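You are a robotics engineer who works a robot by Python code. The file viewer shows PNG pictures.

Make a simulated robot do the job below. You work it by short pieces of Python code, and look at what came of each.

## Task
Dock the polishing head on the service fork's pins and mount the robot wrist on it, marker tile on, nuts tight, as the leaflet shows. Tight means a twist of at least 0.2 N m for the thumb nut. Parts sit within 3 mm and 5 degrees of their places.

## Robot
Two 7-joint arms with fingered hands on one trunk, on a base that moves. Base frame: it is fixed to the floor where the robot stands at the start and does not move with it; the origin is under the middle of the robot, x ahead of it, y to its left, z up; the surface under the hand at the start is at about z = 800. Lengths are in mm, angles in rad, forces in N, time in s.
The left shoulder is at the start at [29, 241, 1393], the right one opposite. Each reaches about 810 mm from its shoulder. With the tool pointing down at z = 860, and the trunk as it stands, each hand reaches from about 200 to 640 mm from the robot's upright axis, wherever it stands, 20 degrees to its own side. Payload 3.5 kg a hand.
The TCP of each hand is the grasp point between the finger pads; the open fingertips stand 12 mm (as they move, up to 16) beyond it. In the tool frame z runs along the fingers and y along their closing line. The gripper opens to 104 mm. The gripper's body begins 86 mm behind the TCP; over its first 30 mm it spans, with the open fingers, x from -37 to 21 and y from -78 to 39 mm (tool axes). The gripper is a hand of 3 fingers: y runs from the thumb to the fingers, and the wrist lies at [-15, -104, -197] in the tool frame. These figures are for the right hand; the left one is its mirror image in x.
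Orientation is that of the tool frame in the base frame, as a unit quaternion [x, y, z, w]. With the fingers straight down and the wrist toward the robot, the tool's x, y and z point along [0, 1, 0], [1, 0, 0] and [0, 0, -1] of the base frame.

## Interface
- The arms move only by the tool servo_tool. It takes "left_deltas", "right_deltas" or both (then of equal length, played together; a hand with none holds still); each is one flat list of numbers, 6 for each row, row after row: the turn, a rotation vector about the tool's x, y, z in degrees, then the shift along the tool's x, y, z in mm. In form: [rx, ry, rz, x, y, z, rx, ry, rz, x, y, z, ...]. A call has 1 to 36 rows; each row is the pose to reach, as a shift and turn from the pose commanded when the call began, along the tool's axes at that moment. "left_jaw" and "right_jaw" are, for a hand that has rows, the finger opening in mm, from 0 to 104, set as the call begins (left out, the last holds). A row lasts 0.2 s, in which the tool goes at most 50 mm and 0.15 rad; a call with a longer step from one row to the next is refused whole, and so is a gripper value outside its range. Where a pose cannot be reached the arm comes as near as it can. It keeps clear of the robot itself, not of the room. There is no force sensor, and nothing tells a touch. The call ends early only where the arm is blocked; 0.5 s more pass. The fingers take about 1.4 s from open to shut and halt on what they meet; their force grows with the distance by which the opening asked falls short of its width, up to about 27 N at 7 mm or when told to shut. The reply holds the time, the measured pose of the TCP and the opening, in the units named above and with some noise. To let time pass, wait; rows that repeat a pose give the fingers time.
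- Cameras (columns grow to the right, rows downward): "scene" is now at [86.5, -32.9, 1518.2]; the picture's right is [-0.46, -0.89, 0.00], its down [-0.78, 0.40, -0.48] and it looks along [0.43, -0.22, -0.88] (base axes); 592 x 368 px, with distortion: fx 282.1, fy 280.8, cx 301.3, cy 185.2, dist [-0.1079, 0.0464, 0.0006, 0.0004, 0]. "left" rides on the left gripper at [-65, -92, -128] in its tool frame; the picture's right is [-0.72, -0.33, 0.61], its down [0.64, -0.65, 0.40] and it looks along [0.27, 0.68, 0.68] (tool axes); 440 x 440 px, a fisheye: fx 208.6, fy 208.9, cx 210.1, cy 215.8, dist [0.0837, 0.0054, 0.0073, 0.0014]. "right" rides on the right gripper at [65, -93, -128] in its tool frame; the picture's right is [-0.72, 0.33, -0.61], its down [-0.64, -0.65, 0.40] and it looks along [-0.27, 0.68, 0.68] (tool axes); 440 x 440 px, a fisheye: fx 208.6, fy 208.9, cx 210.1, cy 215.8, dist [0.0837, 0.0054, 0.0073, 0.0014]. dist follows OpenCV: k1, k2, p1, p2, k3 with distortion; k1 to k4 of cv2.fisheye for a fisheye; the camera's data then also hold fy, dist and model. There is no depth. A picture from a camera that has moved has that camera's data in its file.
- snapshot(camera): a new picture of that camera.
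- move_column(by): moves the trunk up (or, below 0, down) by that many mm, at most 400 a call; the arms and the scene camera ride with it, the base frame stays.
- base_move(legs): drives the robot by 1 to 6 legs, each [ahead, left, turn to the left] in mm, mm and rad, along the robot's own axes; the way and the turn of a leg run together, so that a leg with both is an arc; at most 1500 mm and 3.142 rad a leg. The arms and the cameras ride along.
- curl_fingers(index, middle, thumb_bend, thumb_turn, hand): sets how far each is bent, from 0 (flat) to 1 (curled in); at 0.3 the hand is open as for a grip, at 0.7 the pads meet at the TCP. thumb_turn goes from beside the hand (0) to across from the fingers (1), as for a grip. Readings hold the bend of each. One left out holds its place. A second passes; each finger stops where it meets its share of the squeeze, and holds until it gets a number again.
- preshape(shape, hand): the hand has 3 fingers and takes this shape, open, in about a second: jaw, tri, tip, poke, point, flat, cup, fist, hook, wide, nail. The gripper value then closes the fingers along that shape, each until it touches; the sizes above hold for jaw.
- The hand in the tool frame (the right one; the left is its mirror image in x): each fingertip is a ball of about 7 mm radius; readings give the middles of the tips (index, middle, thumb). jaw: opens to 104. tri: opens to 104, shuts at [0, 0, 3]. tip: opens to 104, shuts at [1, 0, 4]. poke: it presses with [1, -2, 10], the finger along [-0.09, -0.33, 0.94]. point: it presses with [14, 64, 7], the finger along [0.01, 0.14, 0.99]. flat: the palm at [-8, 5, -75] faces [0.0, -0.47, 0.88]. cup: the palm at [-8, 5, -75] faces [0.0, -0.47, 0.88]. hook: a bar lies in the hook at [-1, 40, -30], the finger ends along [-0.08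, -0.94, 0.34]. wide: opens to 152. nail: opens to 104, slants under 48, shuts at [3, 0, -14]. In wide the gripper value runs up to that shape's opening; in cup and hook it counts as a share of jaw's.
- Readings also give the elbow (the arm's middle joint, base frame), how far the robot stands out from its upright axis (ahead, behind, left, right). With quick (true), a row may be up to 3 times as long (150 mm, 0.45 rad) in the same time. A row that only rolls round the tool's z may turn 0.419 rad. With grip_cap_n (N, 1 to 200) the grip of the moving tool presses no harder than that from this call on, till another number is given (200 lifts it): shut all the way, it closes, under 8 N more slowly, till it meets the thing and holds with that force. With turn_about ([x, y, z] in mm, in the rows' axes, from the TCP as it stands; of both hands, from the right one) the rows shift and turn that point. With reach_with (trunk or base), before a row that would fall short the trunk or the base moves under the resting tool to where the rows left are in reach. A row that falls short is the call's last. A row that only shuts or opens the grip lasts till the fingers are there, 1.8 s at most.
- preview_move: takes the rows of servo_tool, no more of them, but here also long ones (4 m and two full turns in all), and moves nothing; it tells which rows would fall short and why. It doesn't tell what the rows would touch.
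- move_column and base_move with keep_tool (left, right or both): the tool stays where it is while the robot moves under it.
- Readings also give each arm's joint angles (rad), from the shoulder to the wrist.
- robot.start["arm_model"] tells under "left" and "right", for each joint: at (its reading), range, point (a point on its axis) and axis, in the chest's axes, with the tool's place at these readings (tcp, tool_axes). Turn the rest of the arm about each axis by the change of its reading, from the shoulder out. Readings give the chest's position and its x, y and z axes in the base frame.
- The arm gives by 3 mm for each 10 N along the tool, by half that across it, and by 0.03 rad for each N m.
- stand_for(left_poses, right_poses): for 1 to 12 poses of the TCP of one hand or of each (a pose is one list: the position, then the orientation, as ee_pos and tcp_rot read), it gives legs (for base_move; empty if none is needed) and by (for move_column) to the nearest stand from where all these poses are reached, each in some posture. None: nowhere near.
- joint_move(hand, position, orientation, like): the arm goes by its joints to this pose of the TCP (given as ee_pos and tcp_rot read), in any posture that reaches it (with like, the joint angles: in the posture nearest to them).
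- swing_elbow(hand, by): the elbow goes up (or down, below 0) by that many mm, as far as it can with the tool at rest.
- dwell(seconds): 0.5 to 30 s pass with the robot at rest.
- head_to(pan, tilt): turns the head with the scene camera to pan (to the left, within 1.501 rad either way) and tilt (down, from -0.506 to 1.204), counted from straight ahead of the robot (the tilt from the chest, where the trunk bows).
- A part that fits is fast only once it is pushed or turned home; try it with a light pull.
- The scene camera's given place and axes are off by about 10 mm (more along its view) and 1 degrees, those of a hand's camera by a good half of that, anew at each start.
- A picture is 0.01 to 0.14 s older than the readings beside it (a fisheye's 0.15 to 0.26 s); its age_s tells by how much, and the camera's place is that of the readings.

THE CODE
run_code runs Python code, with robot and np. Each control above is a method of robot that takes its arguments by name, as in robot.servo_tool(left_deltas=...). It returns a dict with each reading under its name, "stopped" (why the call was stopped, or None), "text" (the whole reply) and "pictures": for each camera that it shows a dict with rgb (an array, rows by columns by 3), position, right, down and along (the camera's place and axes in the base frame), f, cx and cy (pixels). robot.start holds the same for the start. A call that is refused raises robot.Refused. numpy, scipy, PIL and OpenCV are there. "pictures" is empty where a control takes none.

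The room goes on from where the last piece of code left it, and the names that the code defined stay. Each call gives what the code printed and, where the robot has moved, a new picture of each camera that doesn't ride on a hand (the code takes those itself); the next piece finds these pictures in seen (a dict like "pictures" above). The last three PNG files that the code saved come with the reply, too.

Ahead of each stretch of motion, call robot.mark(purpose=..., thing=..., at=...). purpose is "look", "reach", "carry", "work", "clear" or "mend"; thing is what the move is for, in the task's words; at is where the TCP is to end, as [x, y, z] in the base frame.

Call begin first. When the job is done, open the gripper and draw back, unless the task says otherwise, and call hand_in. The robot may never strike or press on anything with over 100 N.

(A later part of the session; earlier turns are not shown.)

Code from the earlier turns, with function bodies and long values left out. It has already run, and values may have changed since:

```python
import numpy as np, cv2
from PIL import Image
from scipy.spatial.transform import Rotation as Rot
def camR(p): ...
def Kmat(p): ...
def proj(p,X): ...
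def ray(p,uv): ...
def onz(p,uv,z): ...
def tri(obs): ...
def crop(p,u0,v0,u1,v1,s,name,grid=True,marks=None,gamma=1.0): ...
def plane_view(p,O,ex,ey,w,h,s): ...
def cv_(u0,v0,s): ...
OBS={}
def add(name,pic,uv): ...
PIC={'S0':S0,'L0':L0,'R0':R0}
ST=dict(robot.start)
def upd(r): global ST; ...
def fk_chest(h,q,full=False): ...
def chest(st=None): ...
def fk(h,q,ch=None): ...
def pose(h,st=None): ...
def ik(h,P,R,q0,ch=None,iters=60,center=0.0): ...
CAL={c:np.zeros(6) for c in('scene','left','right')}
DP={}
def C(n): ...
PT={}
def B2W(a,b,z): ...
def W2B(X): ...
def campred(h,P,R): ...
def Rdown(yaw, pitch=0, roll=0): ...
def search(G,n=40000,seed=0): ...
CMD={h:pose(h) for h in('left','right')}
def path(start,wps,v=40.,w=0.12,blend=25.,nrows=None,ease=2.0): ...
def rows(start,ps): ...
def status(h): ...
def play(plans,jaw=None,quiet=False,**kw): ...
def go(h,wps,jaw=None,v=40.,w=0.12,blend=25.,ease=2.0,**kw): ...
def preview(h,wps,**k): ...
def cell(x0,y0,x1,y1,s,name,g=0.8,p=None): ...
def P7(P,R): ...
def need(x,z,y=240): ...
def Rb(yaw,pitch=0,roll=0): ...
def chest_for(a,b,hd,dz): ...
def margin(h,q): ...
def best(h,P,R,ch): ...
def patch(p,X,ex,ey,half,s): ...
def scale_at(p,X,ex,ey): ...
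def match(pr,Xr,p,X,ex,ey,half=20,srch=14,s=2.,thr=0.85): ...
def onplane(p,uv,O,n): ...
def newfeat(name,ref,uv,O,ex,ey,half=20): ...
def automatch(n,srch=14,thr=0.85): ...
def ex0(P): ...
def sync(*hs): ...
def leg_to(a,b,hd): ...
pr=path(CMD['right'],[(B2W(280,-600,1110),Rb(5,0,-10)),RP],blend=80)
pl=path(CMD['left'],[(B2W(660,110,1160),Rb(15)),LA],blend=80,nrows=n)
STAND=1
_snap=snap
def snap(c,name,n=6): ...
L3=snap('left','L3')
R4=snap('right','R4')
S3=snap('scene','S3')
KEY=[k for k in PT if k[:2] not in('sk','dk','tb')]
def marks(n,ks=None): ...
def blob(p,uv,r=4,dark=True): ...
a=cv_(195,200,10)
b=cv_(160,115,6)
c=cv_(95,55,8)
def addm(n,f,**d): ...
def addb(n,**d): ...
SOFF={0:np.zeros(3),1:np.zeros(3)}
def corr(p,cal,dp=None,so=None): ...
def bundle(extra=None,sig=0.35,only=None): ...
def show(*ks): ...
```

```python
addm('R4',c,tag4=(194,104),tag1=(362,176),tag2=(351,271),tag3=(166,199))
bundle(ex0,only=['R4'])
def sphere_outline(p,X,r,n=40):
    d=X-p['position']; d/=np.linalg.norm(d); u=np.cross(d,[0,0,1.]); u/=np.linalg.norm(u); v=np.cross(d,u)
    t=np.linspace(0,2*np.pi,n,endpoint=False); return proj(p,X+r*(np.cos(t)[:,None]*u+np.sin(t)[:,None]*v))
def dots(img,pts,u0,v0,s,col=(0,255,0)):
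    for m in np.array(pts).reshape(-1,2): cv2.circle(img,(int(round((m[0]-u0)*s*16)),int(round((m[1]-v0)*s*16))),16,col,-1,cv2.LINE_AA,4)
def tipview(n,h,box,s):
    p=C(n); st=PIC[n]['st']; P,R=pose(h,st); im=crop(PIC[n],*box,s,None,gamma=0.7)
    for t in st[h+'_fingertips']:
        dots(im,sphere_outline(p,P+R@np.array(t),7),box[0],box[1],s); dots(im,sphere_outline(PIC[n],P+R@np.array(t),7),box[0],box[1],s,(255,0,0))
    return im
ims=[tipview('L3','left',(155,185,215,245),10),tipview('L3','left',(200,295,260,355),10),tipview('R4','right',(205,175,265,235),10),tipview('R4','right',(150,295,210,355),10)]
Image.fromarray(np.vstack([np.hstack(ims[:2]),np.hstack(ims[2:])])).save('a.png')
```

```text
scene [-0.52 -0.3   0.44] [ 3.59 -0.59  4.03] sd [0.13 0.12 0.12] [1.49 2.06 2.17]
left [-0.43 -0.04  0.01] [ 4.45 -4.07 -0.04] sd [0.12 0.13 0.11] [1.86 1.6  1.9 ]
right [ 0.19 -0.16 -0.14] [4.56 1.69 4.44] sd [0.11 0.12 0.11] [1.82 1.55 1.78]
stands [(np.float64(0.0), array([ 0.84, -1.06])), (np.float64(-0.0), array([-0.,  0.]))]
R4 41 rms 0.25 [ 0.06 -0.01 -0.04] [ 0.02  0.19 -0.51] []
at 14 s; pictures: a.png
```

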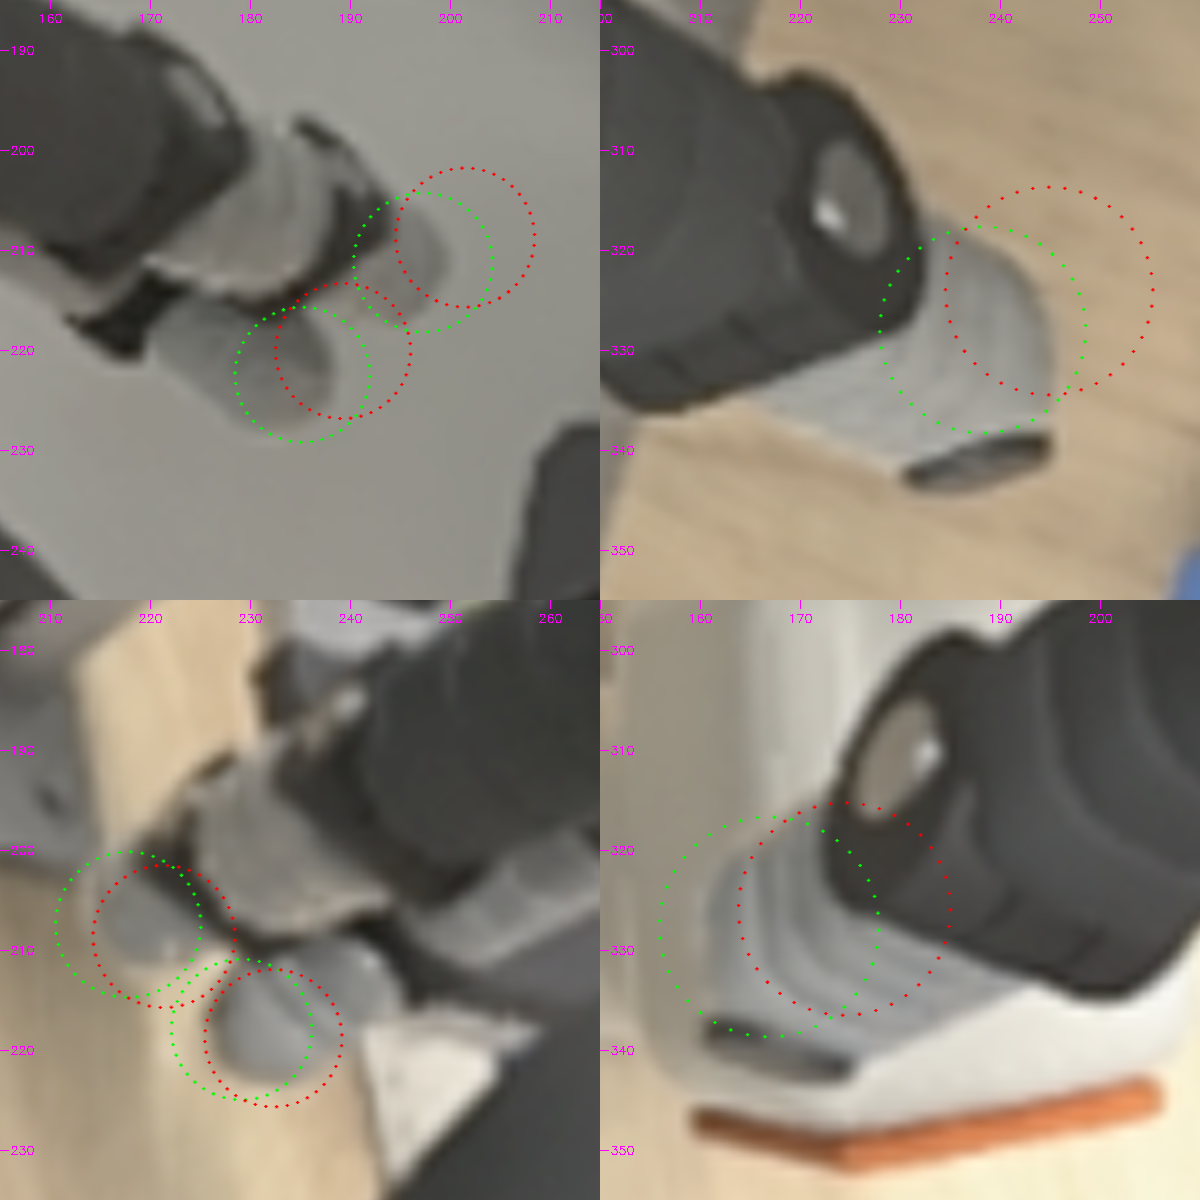

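```python
c3=C('L3'); zt=PT['polC'][2]
hub=np.array([W2B(onz(c3,a(*xy),zt)) for xy in [(650,181),(828,390),(712,611),(372,460),(400,330),(560,664),(780,240)]]); print(np.hypot(*(hub[:,:2]-W2B(PT['polC'])[:2]).T))
print('bore',[np.hypot(*(W2B(onz(c3,a(*xy),zt))[:2]-W2B(PT['polC'])[:2])) for xy in [(610,308),(690,400),(570,521),(489,420)]])
print('plate',[W2B(onz(c3,a(*xy),PT['polL'][2])) for xy in [(165,273),(1350,167),(1420,220),(1431,690),(1380,738),(100,665),(75,632)]])
print('disc',[W2B(onz(c3,a(*xy),815)) for xy in [(990,1047),(1335,760),(1200,960)]],'nipple',W2B(tri([(c3,a(888,96)),(C('R4'),c(1278,510))])[0]))
HC=(PT['polL']+PT['polR'])/2; HC[2]=zt
Rg=Rb(52)
def hold(ps,n=1): return list(ps)+[ps[-1]]*n
robot.mark(purpose='reach',thing='polishing head',at=(HC+[0,0,-1]).tolist())
ps=path(CMD['left'],[(HC+[0,0,28],Rg)],v=25)
r=play({'left':hold(ps,2)},{'left':80}); print(ST['left_fingertips'])
L4=snap('left','L4'); R5=snap('right','R5'); S4=snap('scene','S4')
crop(L4,130,140,400,400,5,'a.png',gamma=0.7,marks=marks('L4'))
Image.fromarray(np.hstack([crop(S4,160,70,260,170,8,None,gamma=0.7),crop(R5,230,40,330,140,8,None,gamma=0.7)])).save('b.png')
```

```text
[28.8  28.81 28.49 29.11 30.02 28.47 29.21]
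bore [np.float64(12.954396701698514), np.float64(12.60100183260909), np.float64(12.31082500815305), np.float64(13.09145127968533)]
plate [array([828.84, 310.17, 932.53]), array([847.65, 147.84, 932.53]), array([841.78, 139.95, 932.53]), array([793.37, 133.85, 932.53]), array([788.16, 138.09, 932.53]), array([771.07, 301.15, 932.53]), array([774.77, 307.44, 932.53])]
disc [array([749.8 , 206.59, 815.  ]), array([801.82, 162.24, 815.  ]), array([769.15, 177.18, 815.  ])] nipple [885.29 234.33 866.75]
left t 15.6 P [835.7  77.3 976.9] bench [808.41 225.48 976.9 ] err [-0.38  0.72 -0.35] rot err [0.05 0.1  0.14] w 78.7 q [ 0.93  0.35  0.22  0.93 -0.44 -1.42  0.87] chest [  77.   -98.  1293.1] stopped None
[[-6.4, 46.7, 3.5], [10.7, 47.5, 3.4], [-0.5, -48.1, 3.2]]
at 16 s; pictures: scene, a.png, b.png
```

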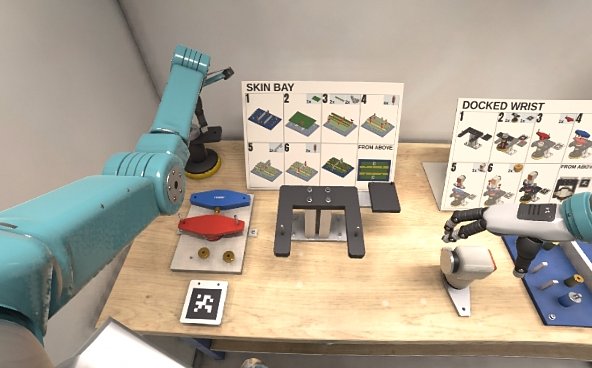

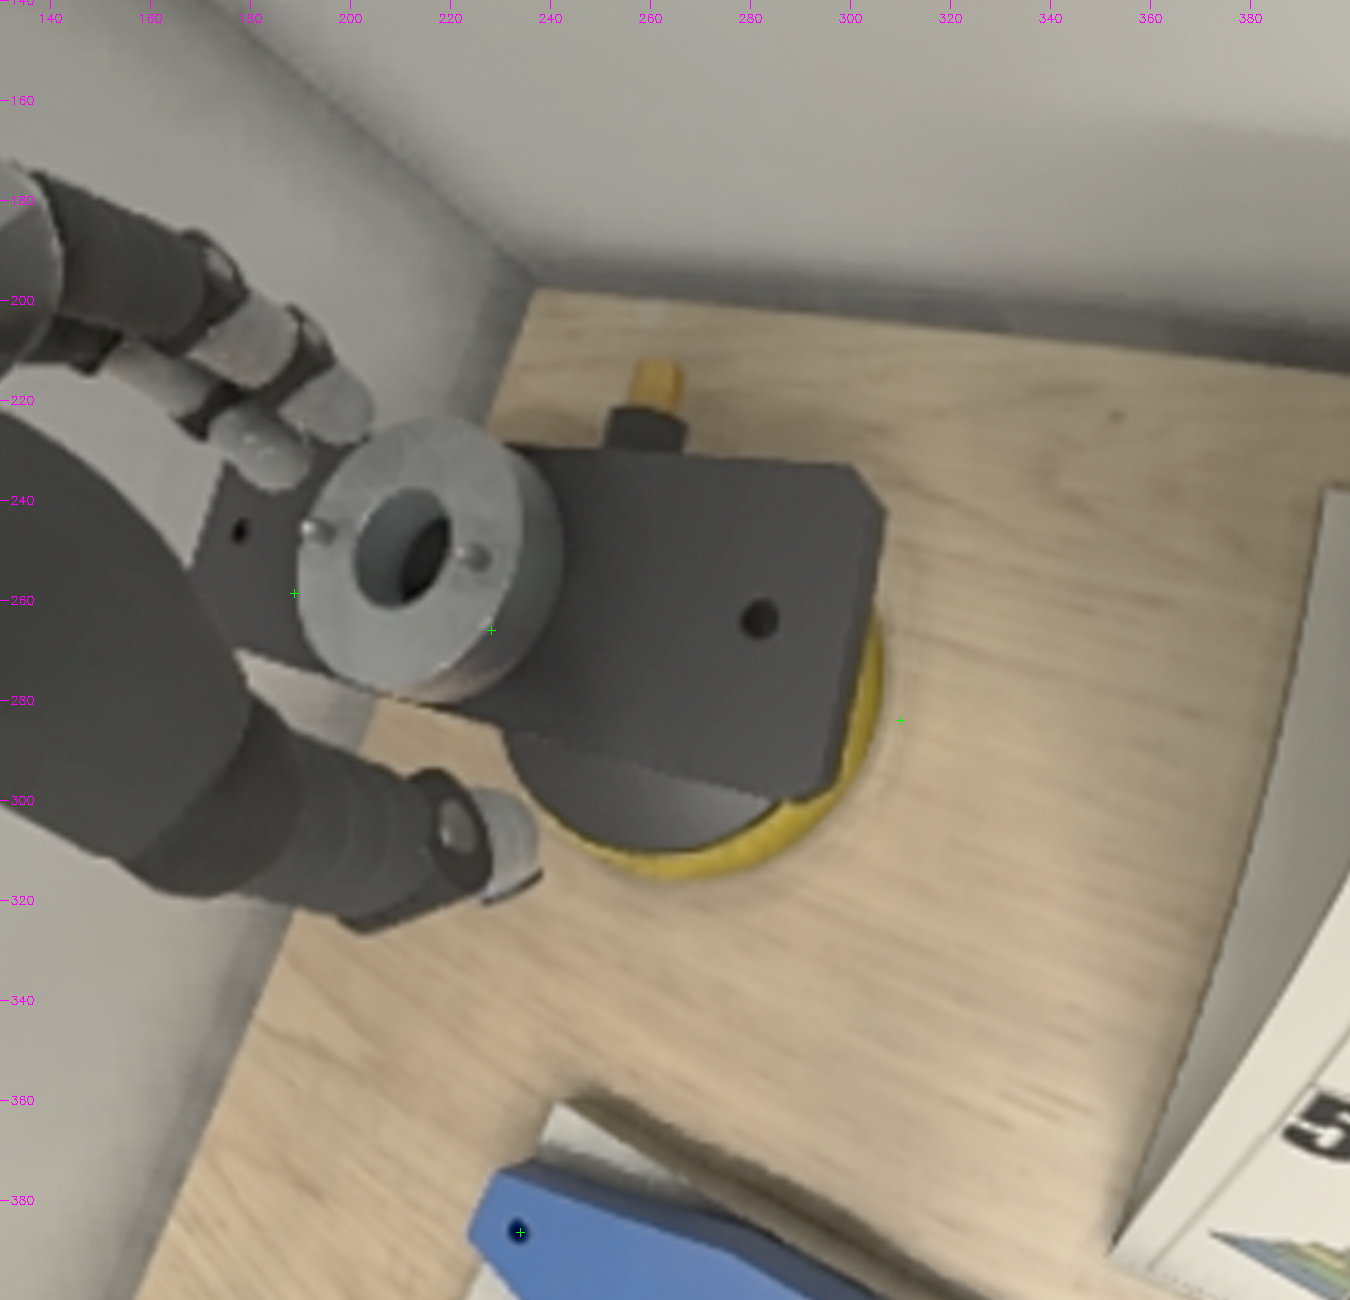

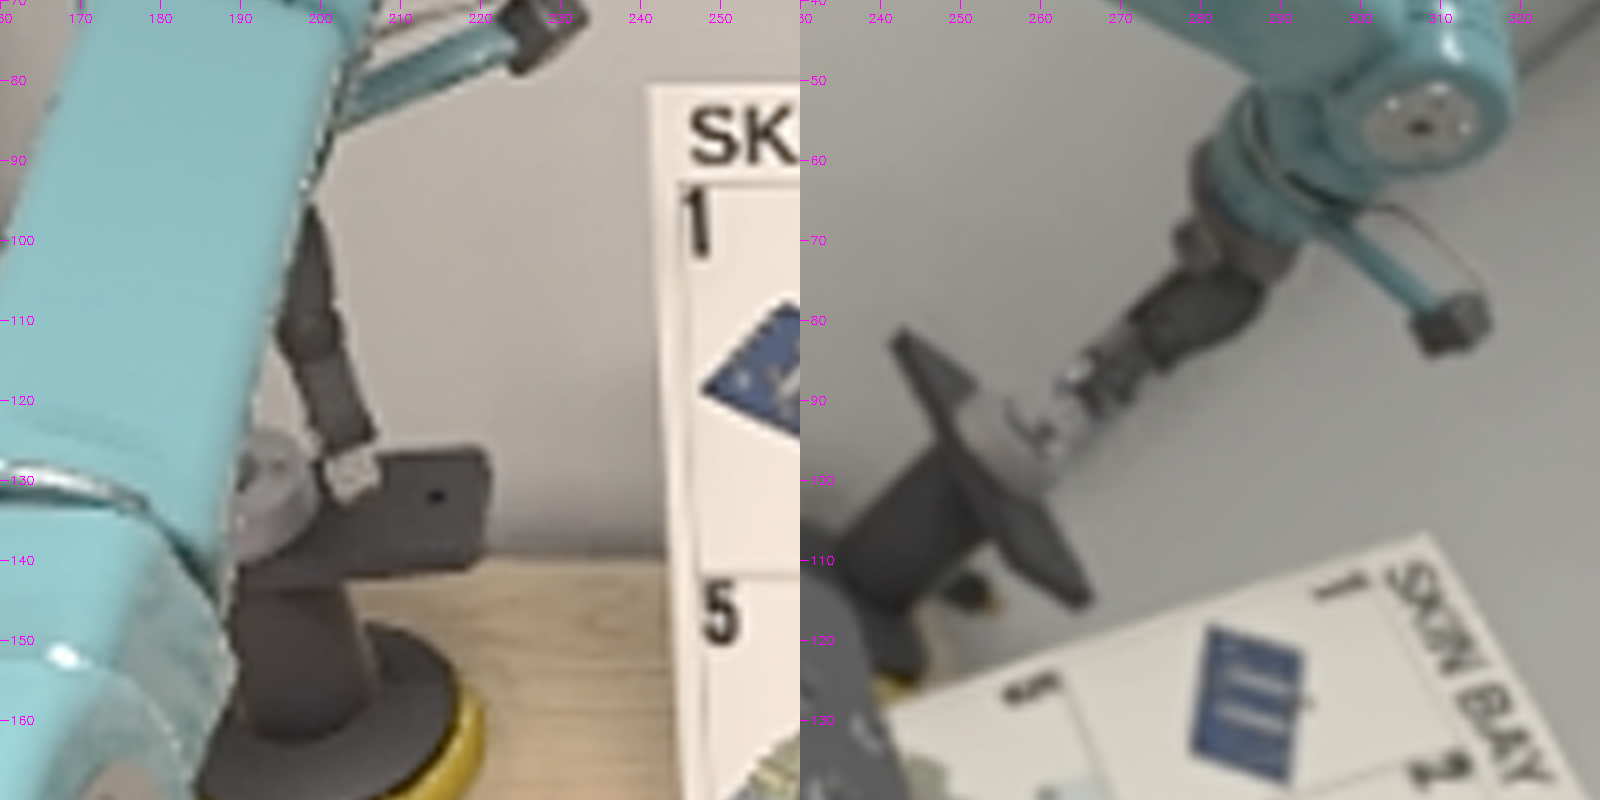

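```python
a=cv_(130,140,5); c4=C('L4')
L4b=snap('left','L4b'); print('change between stills',np.abs(L4b['rgb'].astype(int)-L4['rgb']).mean())
hl=blob(L4,a(239,531),3.5); hr=blob(L4,a(759,619),5.5); hc=a(403,547)
hs=blob(S4,(160+436/8,70+495/8),2.5)
XR,e=tri([(c4,hr),(C('S4'),hs)]); print('right hole',W2B(XR),e)
zp=PT['polL'][2]
HL=onz(c4,hl,zp); HR=onz(c4,hr,zp); print(W2B(HL),W2B(HR),np.linalg.norm(HL-HR),W2B((HL+HR)/2),W2B(onz(c4,hc,zt)))
d=W2B(HL-HR); print('heading',np.degrees(np.arctan2(d[1],d[0])))
Image.fromarray(np.hstack([crop(S3,170,110,260,200,8,None,gamma=0.7),crop(S4,170,110,260,200,8,None,gamma=0.7)])).save('a.png')
D=np.abs(S3['rgb'].astype(int)-S4['rgb']).max(2); Image.fromarray(np.clip(D*3,0,255).astype(np.uint8)).resize((1184,736)).save('b.png')
```

```text
change between stills 0.957517217630854
right hole [826.81 183.46 931.73] [[0.1, 0.0], [-0.0, -0.0]]
[809.69 323.91 932.53] [826.72 183.17 932.53] 141.7585778014901 [818.2  253.54 932.53] [818.44 252.87 949.25]
heading 96.89945889085436
at 16 s; pictures: a.png, b.png
```

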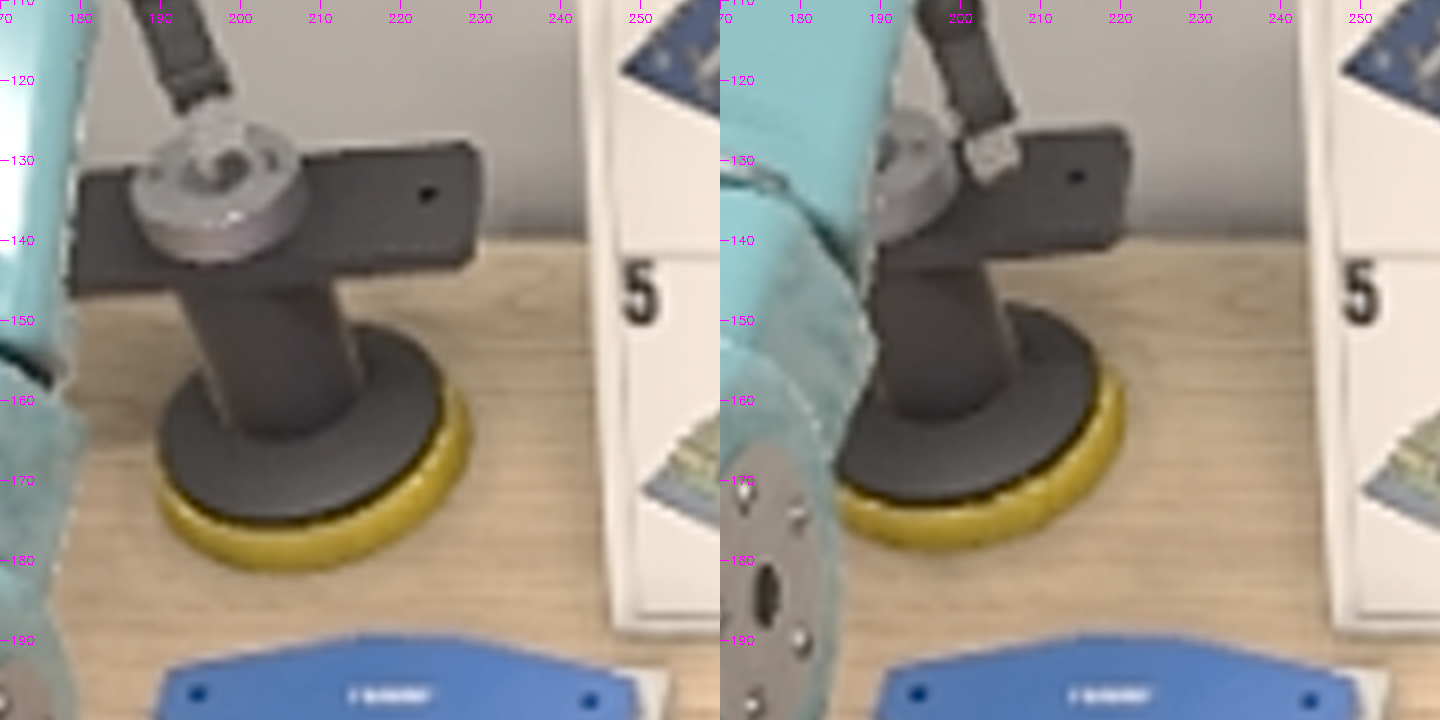

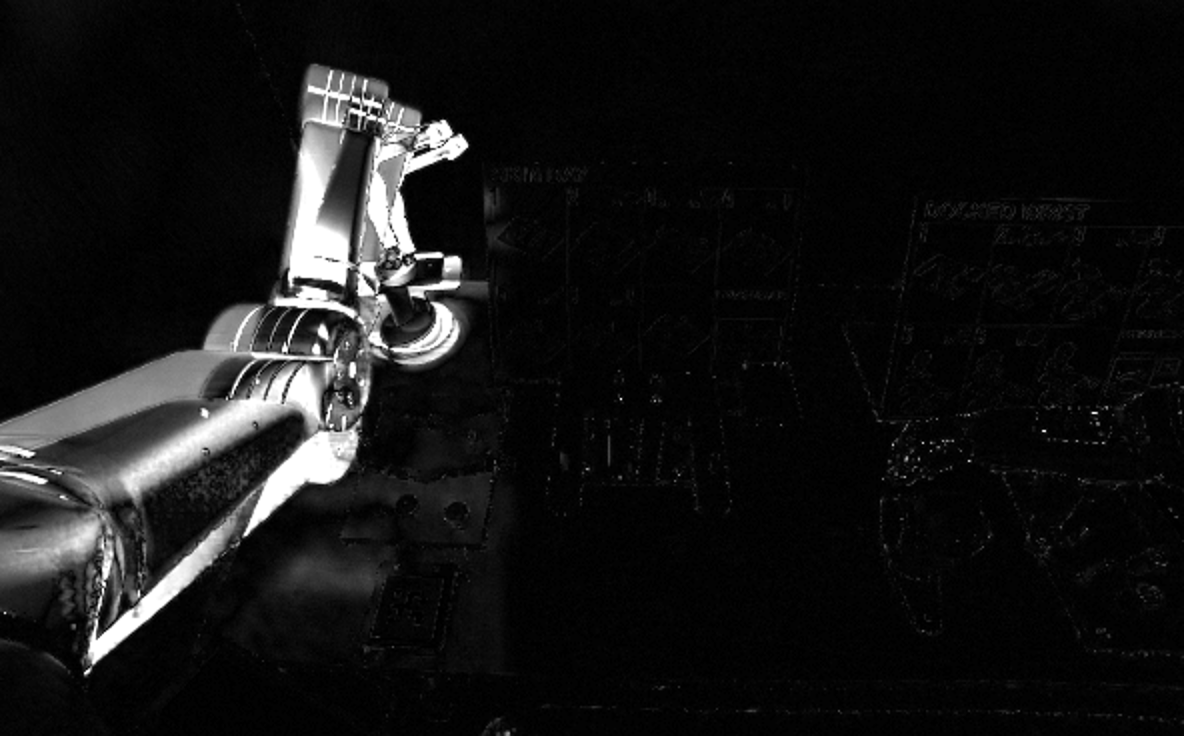

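```python
for k in('polL','polR','polC'): OBS[k+'0']=OBS.pop(k); PT[k+'0']=PT[k].copy()
_ex=ex0
def ex0(P):
    o=[]
    for g in(['sc1','sc2','sc3','sc4'],['inL','inR','pinLb','pinRb'],['tag1','tag2','tag3','tag4','tileL','tileR'],['knot','spot0','spot1','spot2','tb0','tb1','tb2','tb3'],['bluL','bluR'],['polL0','polR0'],['redLt','redRt'],['nut1','nut2'],['pinLt','pinRt'],['tpLt','tpRt'],['brFL','brFR','tpLb','tpRb'],['wrH1','wrH2']):
        z=np.array([P[k][2] for k in g if k in P]); o+=list((z-z.mean())/0.3)
    for t,b in(('pinLt','pinLb'),('pinRt','pinRb'),('tpLt','tpLb'),('tpRt','tpRb')):
        if t in P and b in P: o+=list((P[t][:2]-P[b][:2])/0.3)
    return o
HC=(HL+HR)/2; HC[2]=zt; PT['polL']=HL; PT['polR']=HR; PT['polC']=HC.copy()
robot.mark(purpose='reach',thing='polishing head',at=(HC+[0,0,-3]).tolist())
ps=path(CMD['left'],[(HC+[0,0,27],Rg),(HC+[0,0,14],Rg)],v=16,blend=6)
r=play({'left':hold(ps,1)})
L5=snap('left','L5')
crop(L5,150,170,350,340,7,'a.png',gamma=0.7,marks=marks('L5',['polL','polR','polC']))
```

```text
left t 17.0 P [850.1 102.9 963.1] bench [818.   253.24 963.1 ] err [-0.25 -0.26 -0.15] rot err [0.05 0.1  0.04] w 78.8 q [ 0.96  0.4   0.24  0.77 -0.43 -1.3   0.87] chest [  77.1  -97.9 1293.1] stopped None
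at 17 s; pictures: scene, a.png
```

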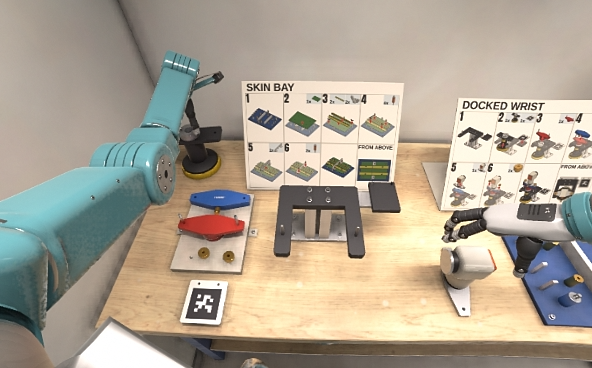

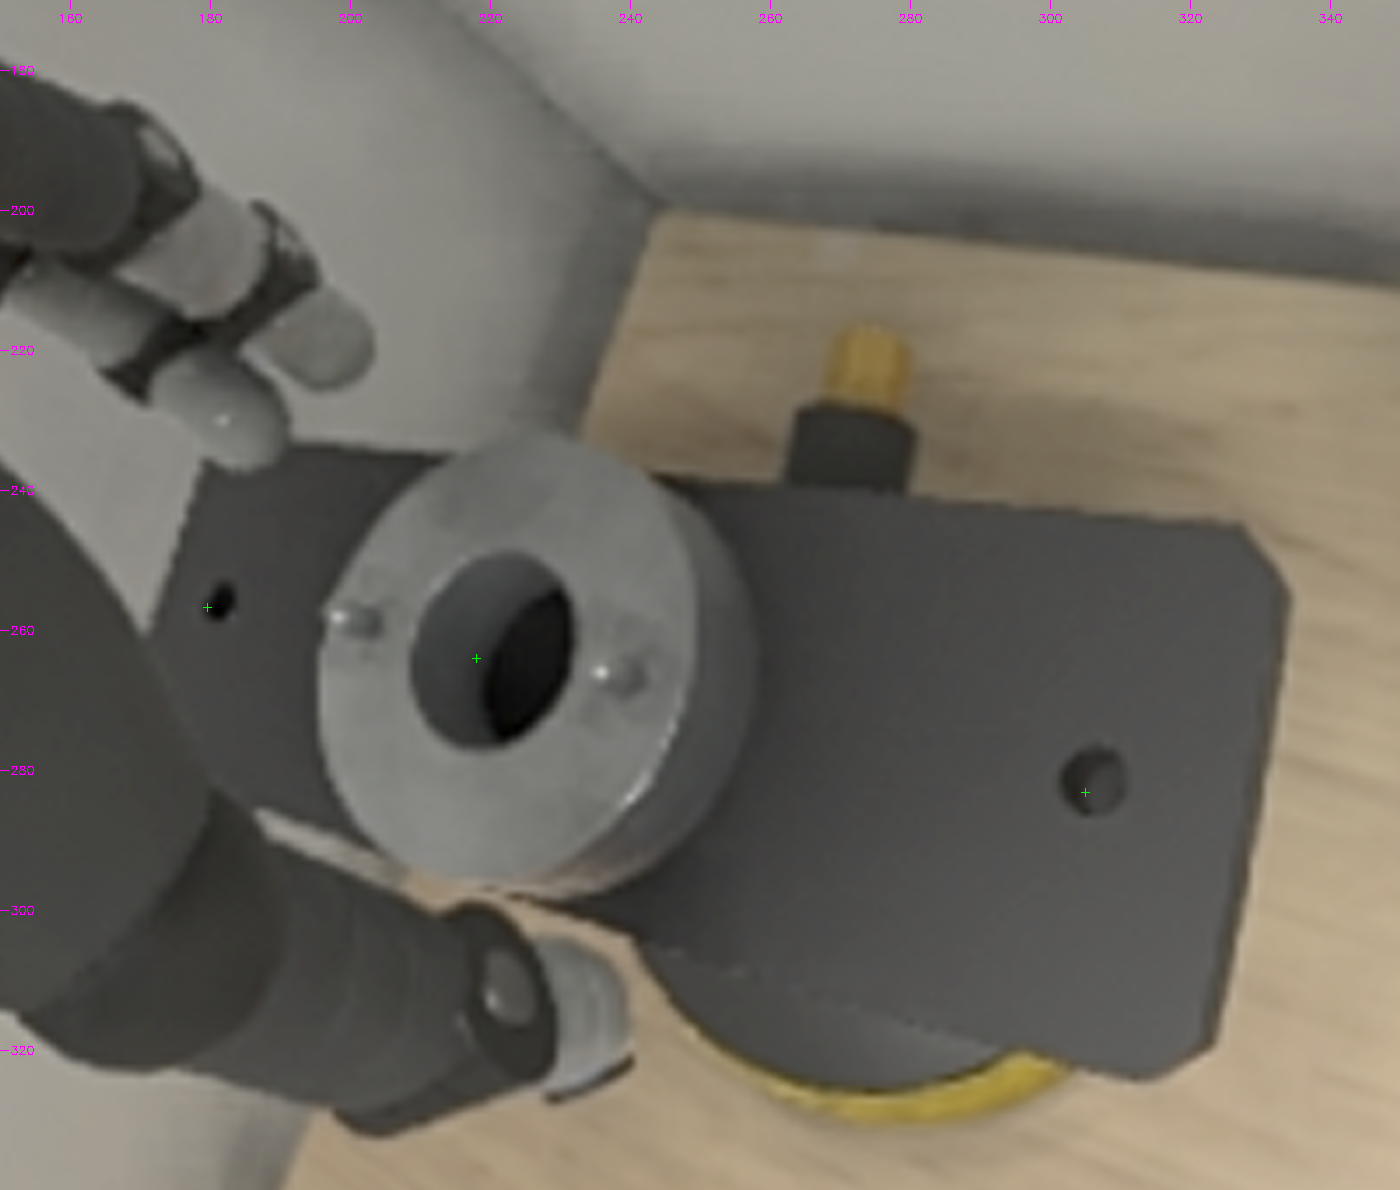

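```python
a=cv_(150,170,7); c5=C('L5')
hl=a(220,601); hr=a(1094,780)
HL=onz(c5,hl,zp); HR=onz(c5,hr,zp); print(W2B(HL),W2B(HR),np.linalg.norm(HL-HR))
HC=(HC+(HL+HR)/2)/2; HC[2]=944.5
ps=path(CMD['left'],[(HC,Rg)],v=10)
r=play({'left':ps})
r=play({'left':[CMD['left']]},{'left':0}); print(ST['left_fingertips'],ST['left_bend'])
L6=snap('left','L6')
crop(L6,150,170,350,340,7,'a.png',gamma=0.7,marks=[proj(C('L6'),X) for X in(HL,HR)])
```

```text
[811.48 321.34 932.53] [828.2  182.59 932.53] 139.75167410990196
left t 18.3 P [850.1 103.7 944.5] bench [817.86 254.03 944.5 ] err [-0.91  1.46  0.  ] rot err [0.05 0.1  0.04] w 78.8 q [ 0.97  0.4   0.23  0.7  -0.44 -1.24  0.9 ] chest [  77.1  -98.  1293.1] stopped None
left t 20.0 P [850.3 104.1 944.4] bench [817.98 254.46 944.4 ] err [-0.71  1.86 -0.1 ] rot err [0.05 0.1  0.04] w 51.7 q [ 0.97  0.4   0.23  0.7  -0.44 -1.24  0.9 ] chest [  77.3  -97.8 1293.1] stopped None
[[-6.0, 35.1, 4.7], [12.3, 33.4, 4.2], [-0.4, -31.1, 2.6]] [0.49, 0.5, 0.51, 1.0]
at 20 s; pictures: scene, a.png
```

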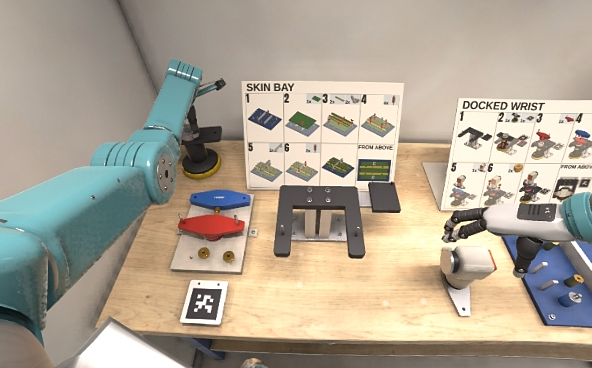

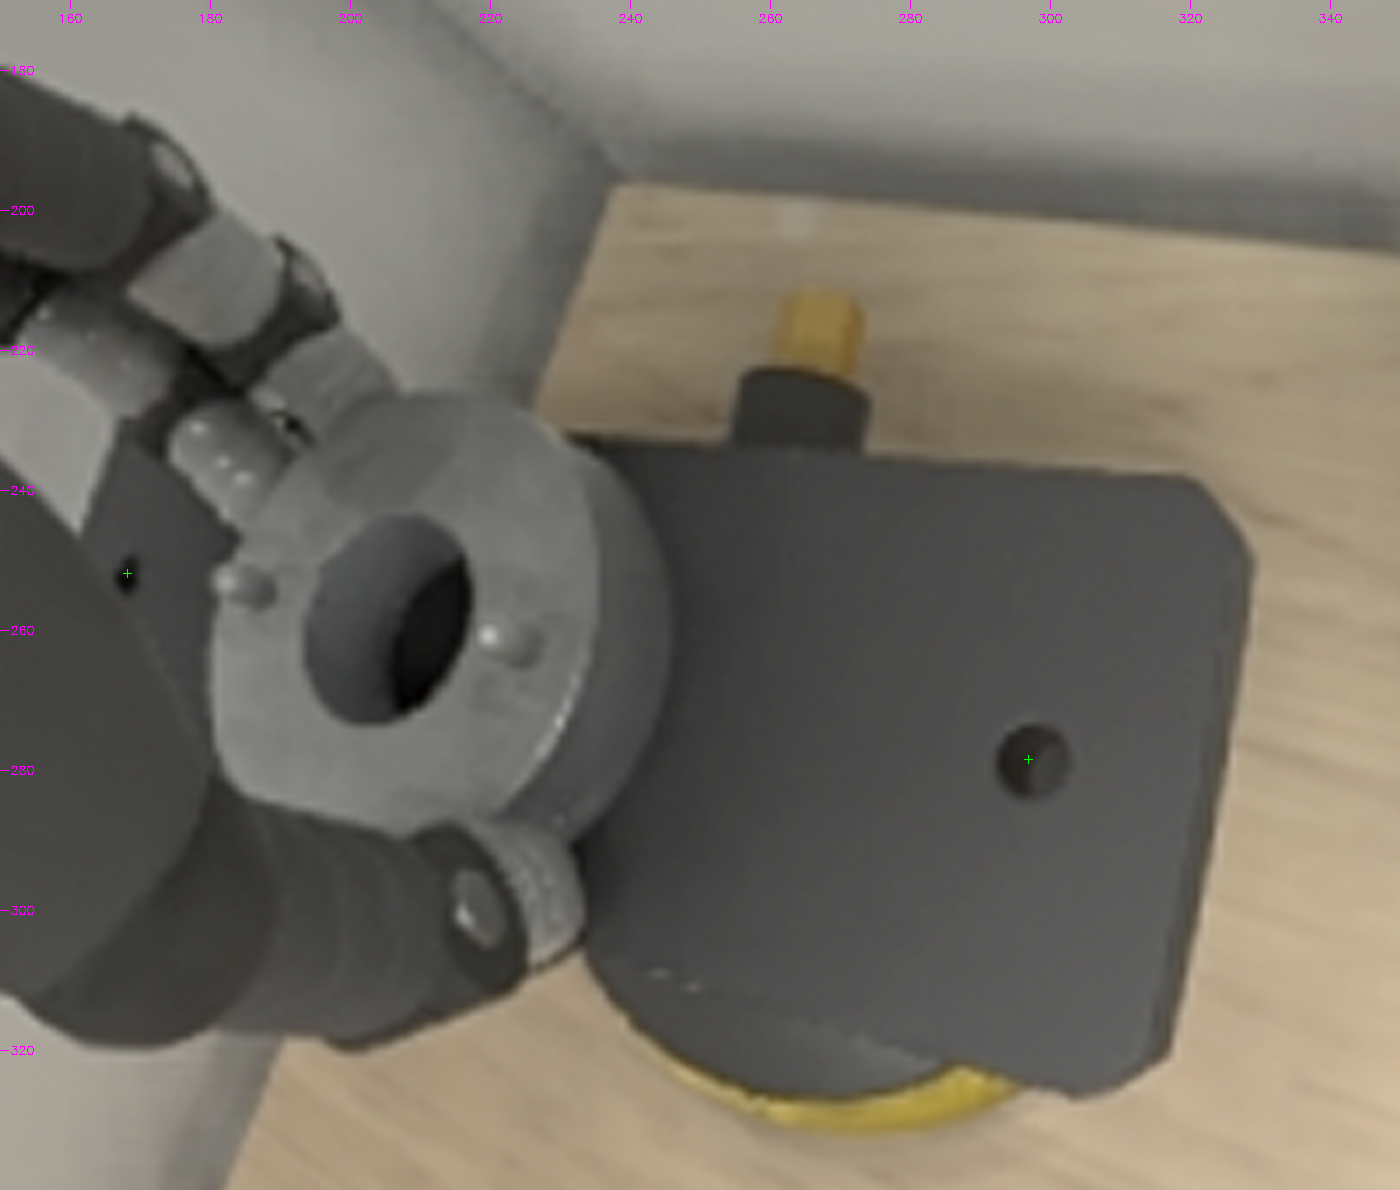

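```python
robot.mark(purpose='carry',thing='polishing head',at=B2W(486.7,-110.8,978).tolist())
P0,R0_=CMD['left']
ps=path(CMD['left'],[(P0+[0,0,20],R0_),(P0+B2W(-15,-10,50),R0_)],v=16,blend=10)
r=play({'left':hold(ps,1)}); print(ST['left_fingertips'])
L7=snap('left','L7')
Image.fromarray(np.hstack([crop(L6,155,200,335,335,5,None,gamma=0.7),crop(L7,155,200,335,335,5,None,gamma=0.7)])).save('a.png')
for uv,rr in(((168.2,252),3.5),((297.6,278.8),6.5)): print(np.array(blob(L6,uv,rr)),np.array(blob(L7,uv,rr)))
```

```text
left t 22.3 P [834.3  96.  994.8] bench [803.69 243.63 994.8 ] err [-0.17  0.92  0.3 ] rot err [-0.01  0.26  0.14] w 45.5 q [ 0.91  0.38  0.25  1.   -0.42 -1.47  0.81] chest [  78.6  -97.4 1293.9] stopped None
[[-6.2, 34.0, 3.8], [12.3, 33.4, 4.2], [-0.4, -31.1, 2.6]]
[168.16 252.34] [168.47 252.77]
[296.44 278.43] [297.06 278.04]
at 22 s; pictures: scene, a.png
```

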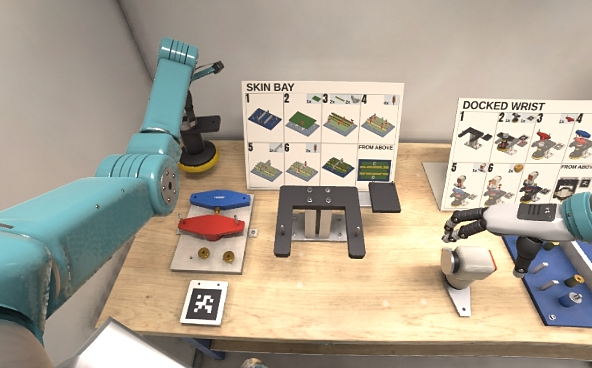

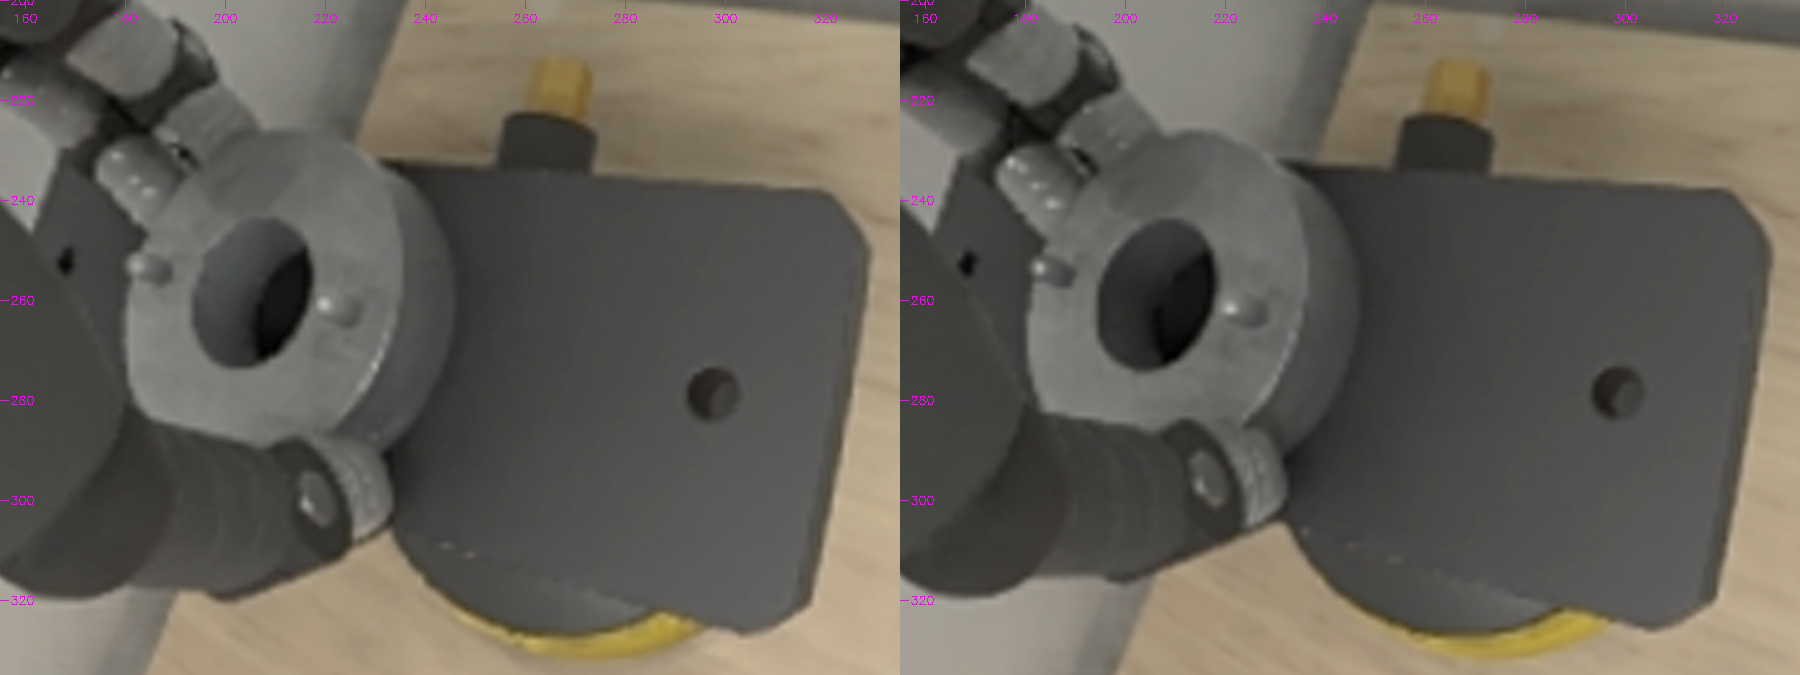

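```python
print(ST['left_bend'])
r=upd(robot.dwell(seconds=1.0)); status('left'); print(ST['left_fingertips'],ST['left_bend'])
L8=snap('left','L8'); R6=snap('right','R6')
Image.fromarray(np.hstack([crop(L7,155,200,275,335,7,None,gamma=0.7),crop(L8,155,200,275,335,7,None,gamma=0.7)])).save('a.png')
for uv,rr in(((168.2,252),3.5),((297.6,278.8),6.5)): print(np.array(blob(L7,uv,rr)),np.array(blob(L8,uv,rr)))
crop(R6,230,40,330,140,10,'b.png',gamma=0.7)
```

```text
[0.49, 0.5, 0.55, 1.0]
left t 23.3 P [834.7  96.1 994.5] bench [804.07 243.8  994.5 ] err [0.23 1.02 0.  ] rot err [-0.01  0.26  0.04] w 45.5 q [ 0.91  0.38  0.25  1.   -0.42 -1.47  0.81] chest [  78.7  -97.5 1293.9] stopped None
[[-6.2, 34.0, 3.8], [12.3, 33.4, 4.2], [-0.4, -31.1, 2.6]] [0.49, 0.5, 0.55, 1.0]
[168.47 252.77] [168.49 252.72]
[297.06 278.04] [297.2  277.99]
at 23 s; pictures: scene, a.png, b.png
```

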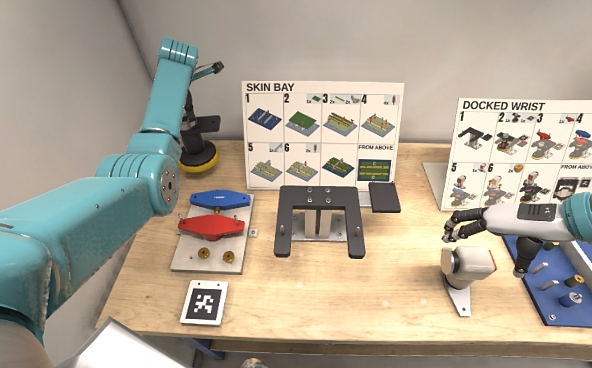

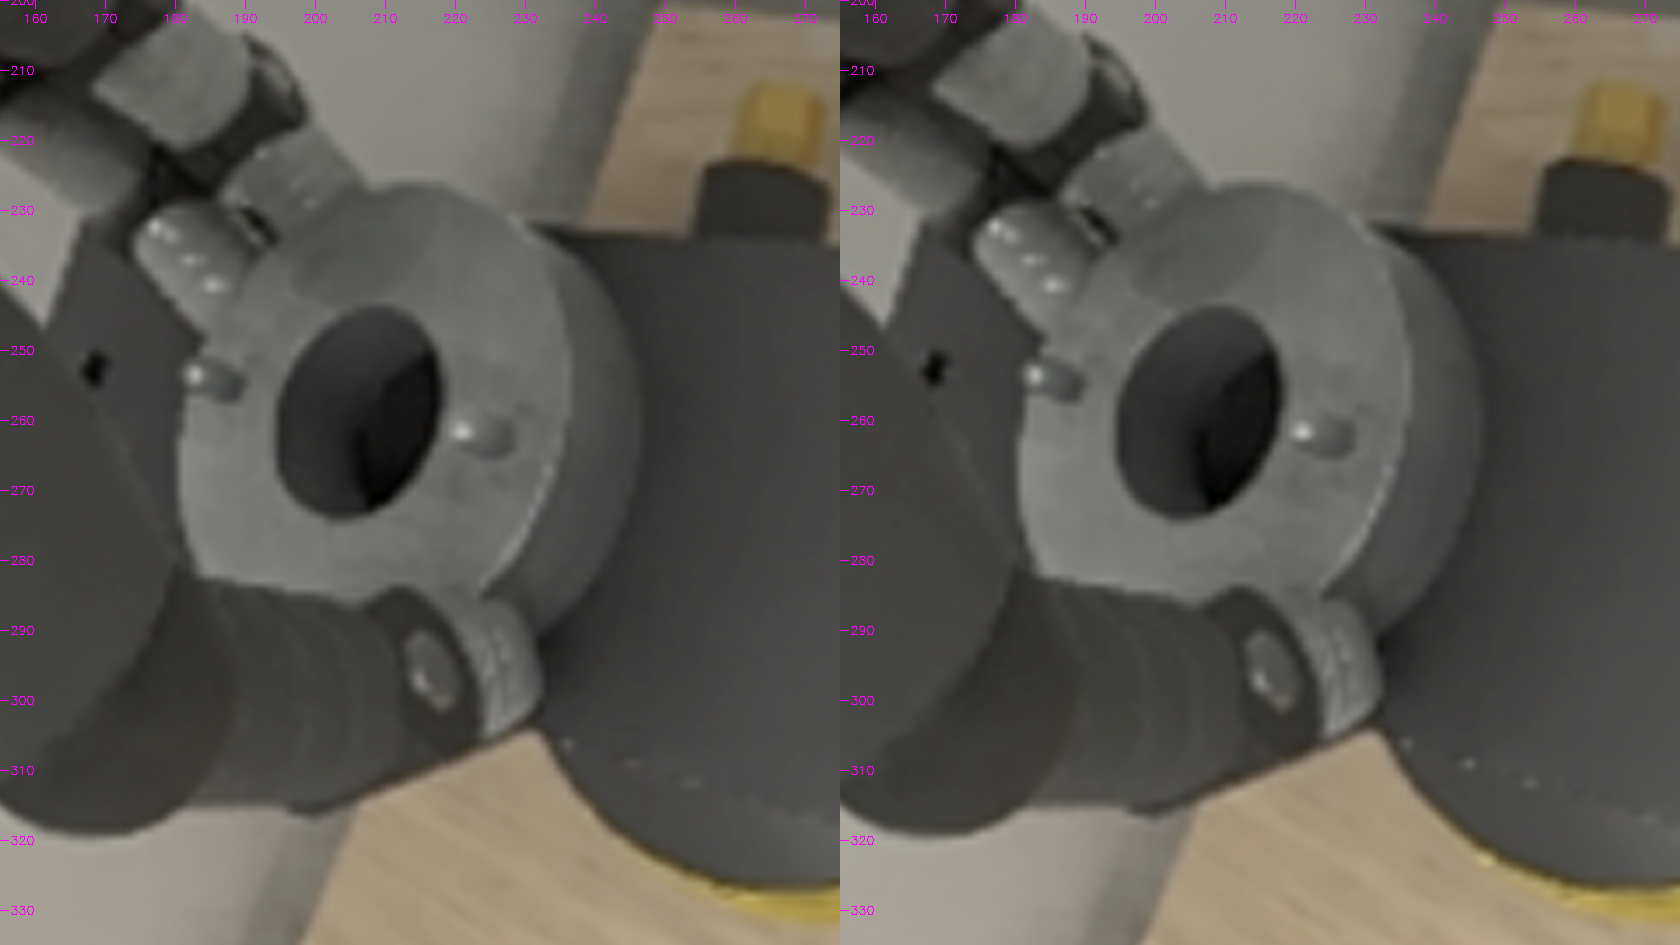

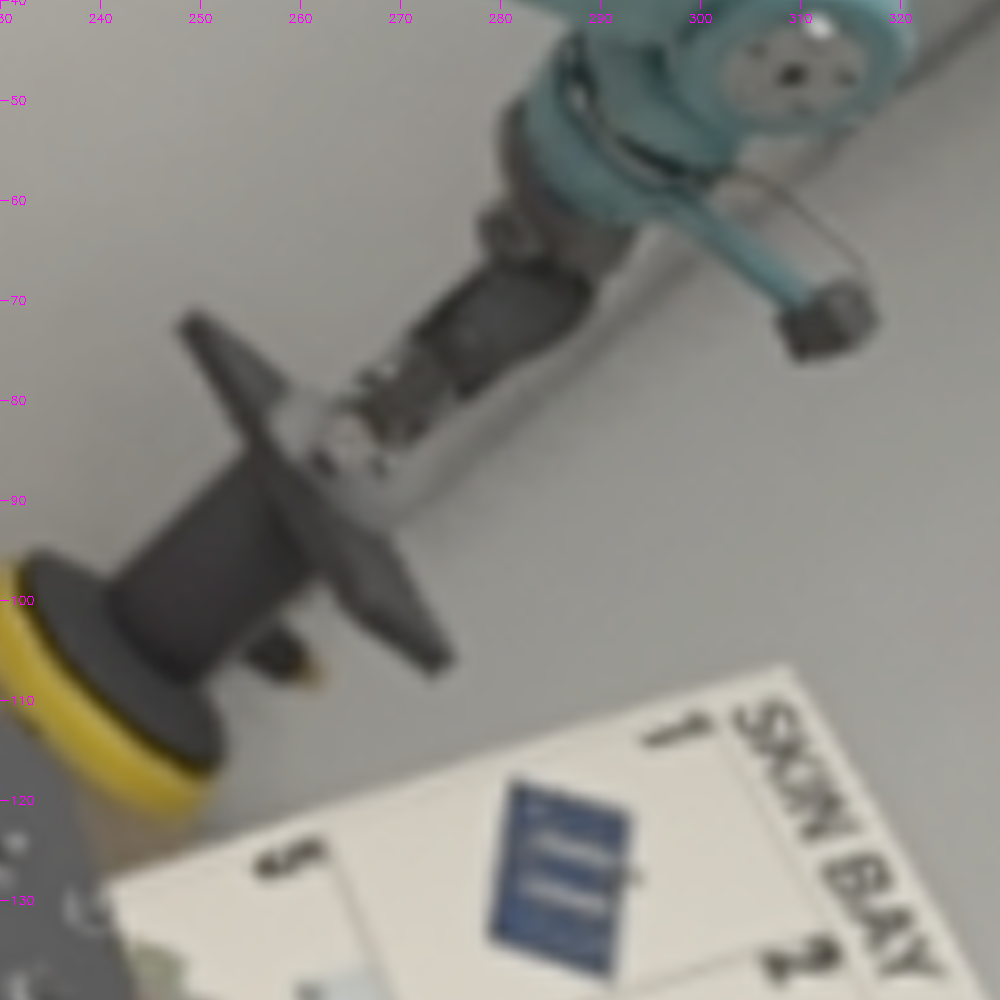

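```python
r=upd(robot.move_column(by=100)); sync(); status('left')
YP=-134.9
wps=[(B2W(690,170,1150),Rb(5)),(B2W(520,30,1150),Rb(-70)),(B2W(385,-110,1145),Rb(YP)),(B2W(385,-110,1020),Rb(YP)),(B2W(440,-110.8,1018),Rb(YP))]
ps=path(CMD['left'],wps,v=36,w=0.135,blend=25); print(len(ps))
for k in(len(ps)//3,2*len(ps)//3): print(W2B(ps[k][0]))
print(robot.preview_move(left_deltas=rows(CMD['left'],ps[:36]))['text'])
q=np.array(ST['left_joint angles'])
for P,R in ps[::2]:
    q,e,ea=ik('left',P,R,q,iters=25,center=0.03); print(W2B(P).round(),q,round(e,1),W2B(fk('left',q)[2][3]).round())
print([W2B(onz(C('S3'),uv,955.5)) for uv in[(281,253),(356,254.5)]])
```

```text
left t 25.0 P [ 834.    96.8 1092.6] bench [ 803.25  244.36 1092.6 ] err [0. 0. 0.] rot err [0. 0. 0.] w 45.5 q [ 0.94  0.35  0.29  0.88 -0.49 -1.4   0.81] chest [  66.   -88.8 1394.7] stopped None
32
[ 625.88  117.2  1150.  ]
[ 445.    -47.77 1147.22]
left hand would fall short: row 25, 26 (row 25: joint 4 at its end (1 is at the shoulder); short by 19.0 mm and 5.184 rad; another posture of the arm reaches the last pose; with reach_with the robot looks for a place from which the rows are in reach)
left fingertips at the last pose, as now bent (base frame): [[383.0, -204.0, 1015.0], [394.0, -218.0, 1015.0], [441.0, -171.0, 1016.0]]
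[ 799.  241. 1095.] [ 0.9   0.34  0.3   0.96 -0.48 -1.42  0.77] 0.0 [ 447.  152. 1234.]
[ 767.  220. 1111.] [ 0.74  0.3   0.34  1.33 -0.34 -1.53  0.5 ] 0.0 [ 419.  153. 1196.]
[ 730.  197. 1129.] [ 0.63  0.28  0.36  1.61 -0.17 -1.64  0.25] 0.0 [ 395.  157. 1172.]
[ 694.  173. 1147.] [ 0.55  0.28  0.38  1.81  0.01 -1.75  0.05] 0.0 [ 379.  165. 1159.]
[ 660.  145. 1150.] [ 0.47  0.29  0.38  1.95  0.21 -1.82 -0.08] 0.0 [ 363.  175. 1148.]
[ 626.  117. 1150.] [ 0.4   0.33  0.36  2.05  0.43 -1.87 -0.17] 0.0 [ 348.  190. 1140.]
[ 592.   89. 1150.] [ 0.34  0.39  0.31  2.12  0.65 -1.88 -0.22] 0.0 [ 337.  211. 1139.]
[ 558.   61. 1150.] [ 0.29  0.47  0.23  2.17  0.87 -1.85 -0.26] 0.0 [ 333.  235. 1144.]
[ 524.   33. 1150.] [ 0.28  0.56  0.12  2.21  1.07 -1.8  -0.31] 0.0 [ 335.  257. 1155.]
[ 492.    1. 1149.] [ 0.33  0.63 -0.04  2.22  1.22 -1.73 -0.38] 0.0 [ 349.  267. 1169.]
[ 461.  -32. 1148.] [ 0.43  0.66 -0.24  2.21  1.33 -1.69 -0.47] 0.0 [ 369.  261. 1182.]
[ 429.  -64. 1147.] [ 0.56  0.64 -0.44  2.18  1.41 -1.68 -0.56] 0.0 [ 391.  242. 1192.]
[ 398.  -96. 1145.] [ 0.69  0.57 -0.64  2.13  1.48 -1.67 -0.67] 0.0 [ 413.  209. 1201.]
[ 385. -110. 1104.] [ 0.68  0.56 -0.78  2.06  1.44 -1.6  -0.81] 0.0 [ 408.  205. 1194.]
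[ 386. -110. 1035.] [ 0.59  0.58 -0.86  1.95  1.35 -1.47 -0.96] 0.0 [ 390.  216. 1180.]
[ 432. -111. 1018.] [ 0.65  0.56 -0.88  1.75  1.41 -1.45 -1.12] 0.0 [ 402.  207. 1188.]
[array([444.14, -40.14, 955.5 ]), array([ 444.4 , -179.35,  955.5 ])]
at 25 s; pictures: scene
```

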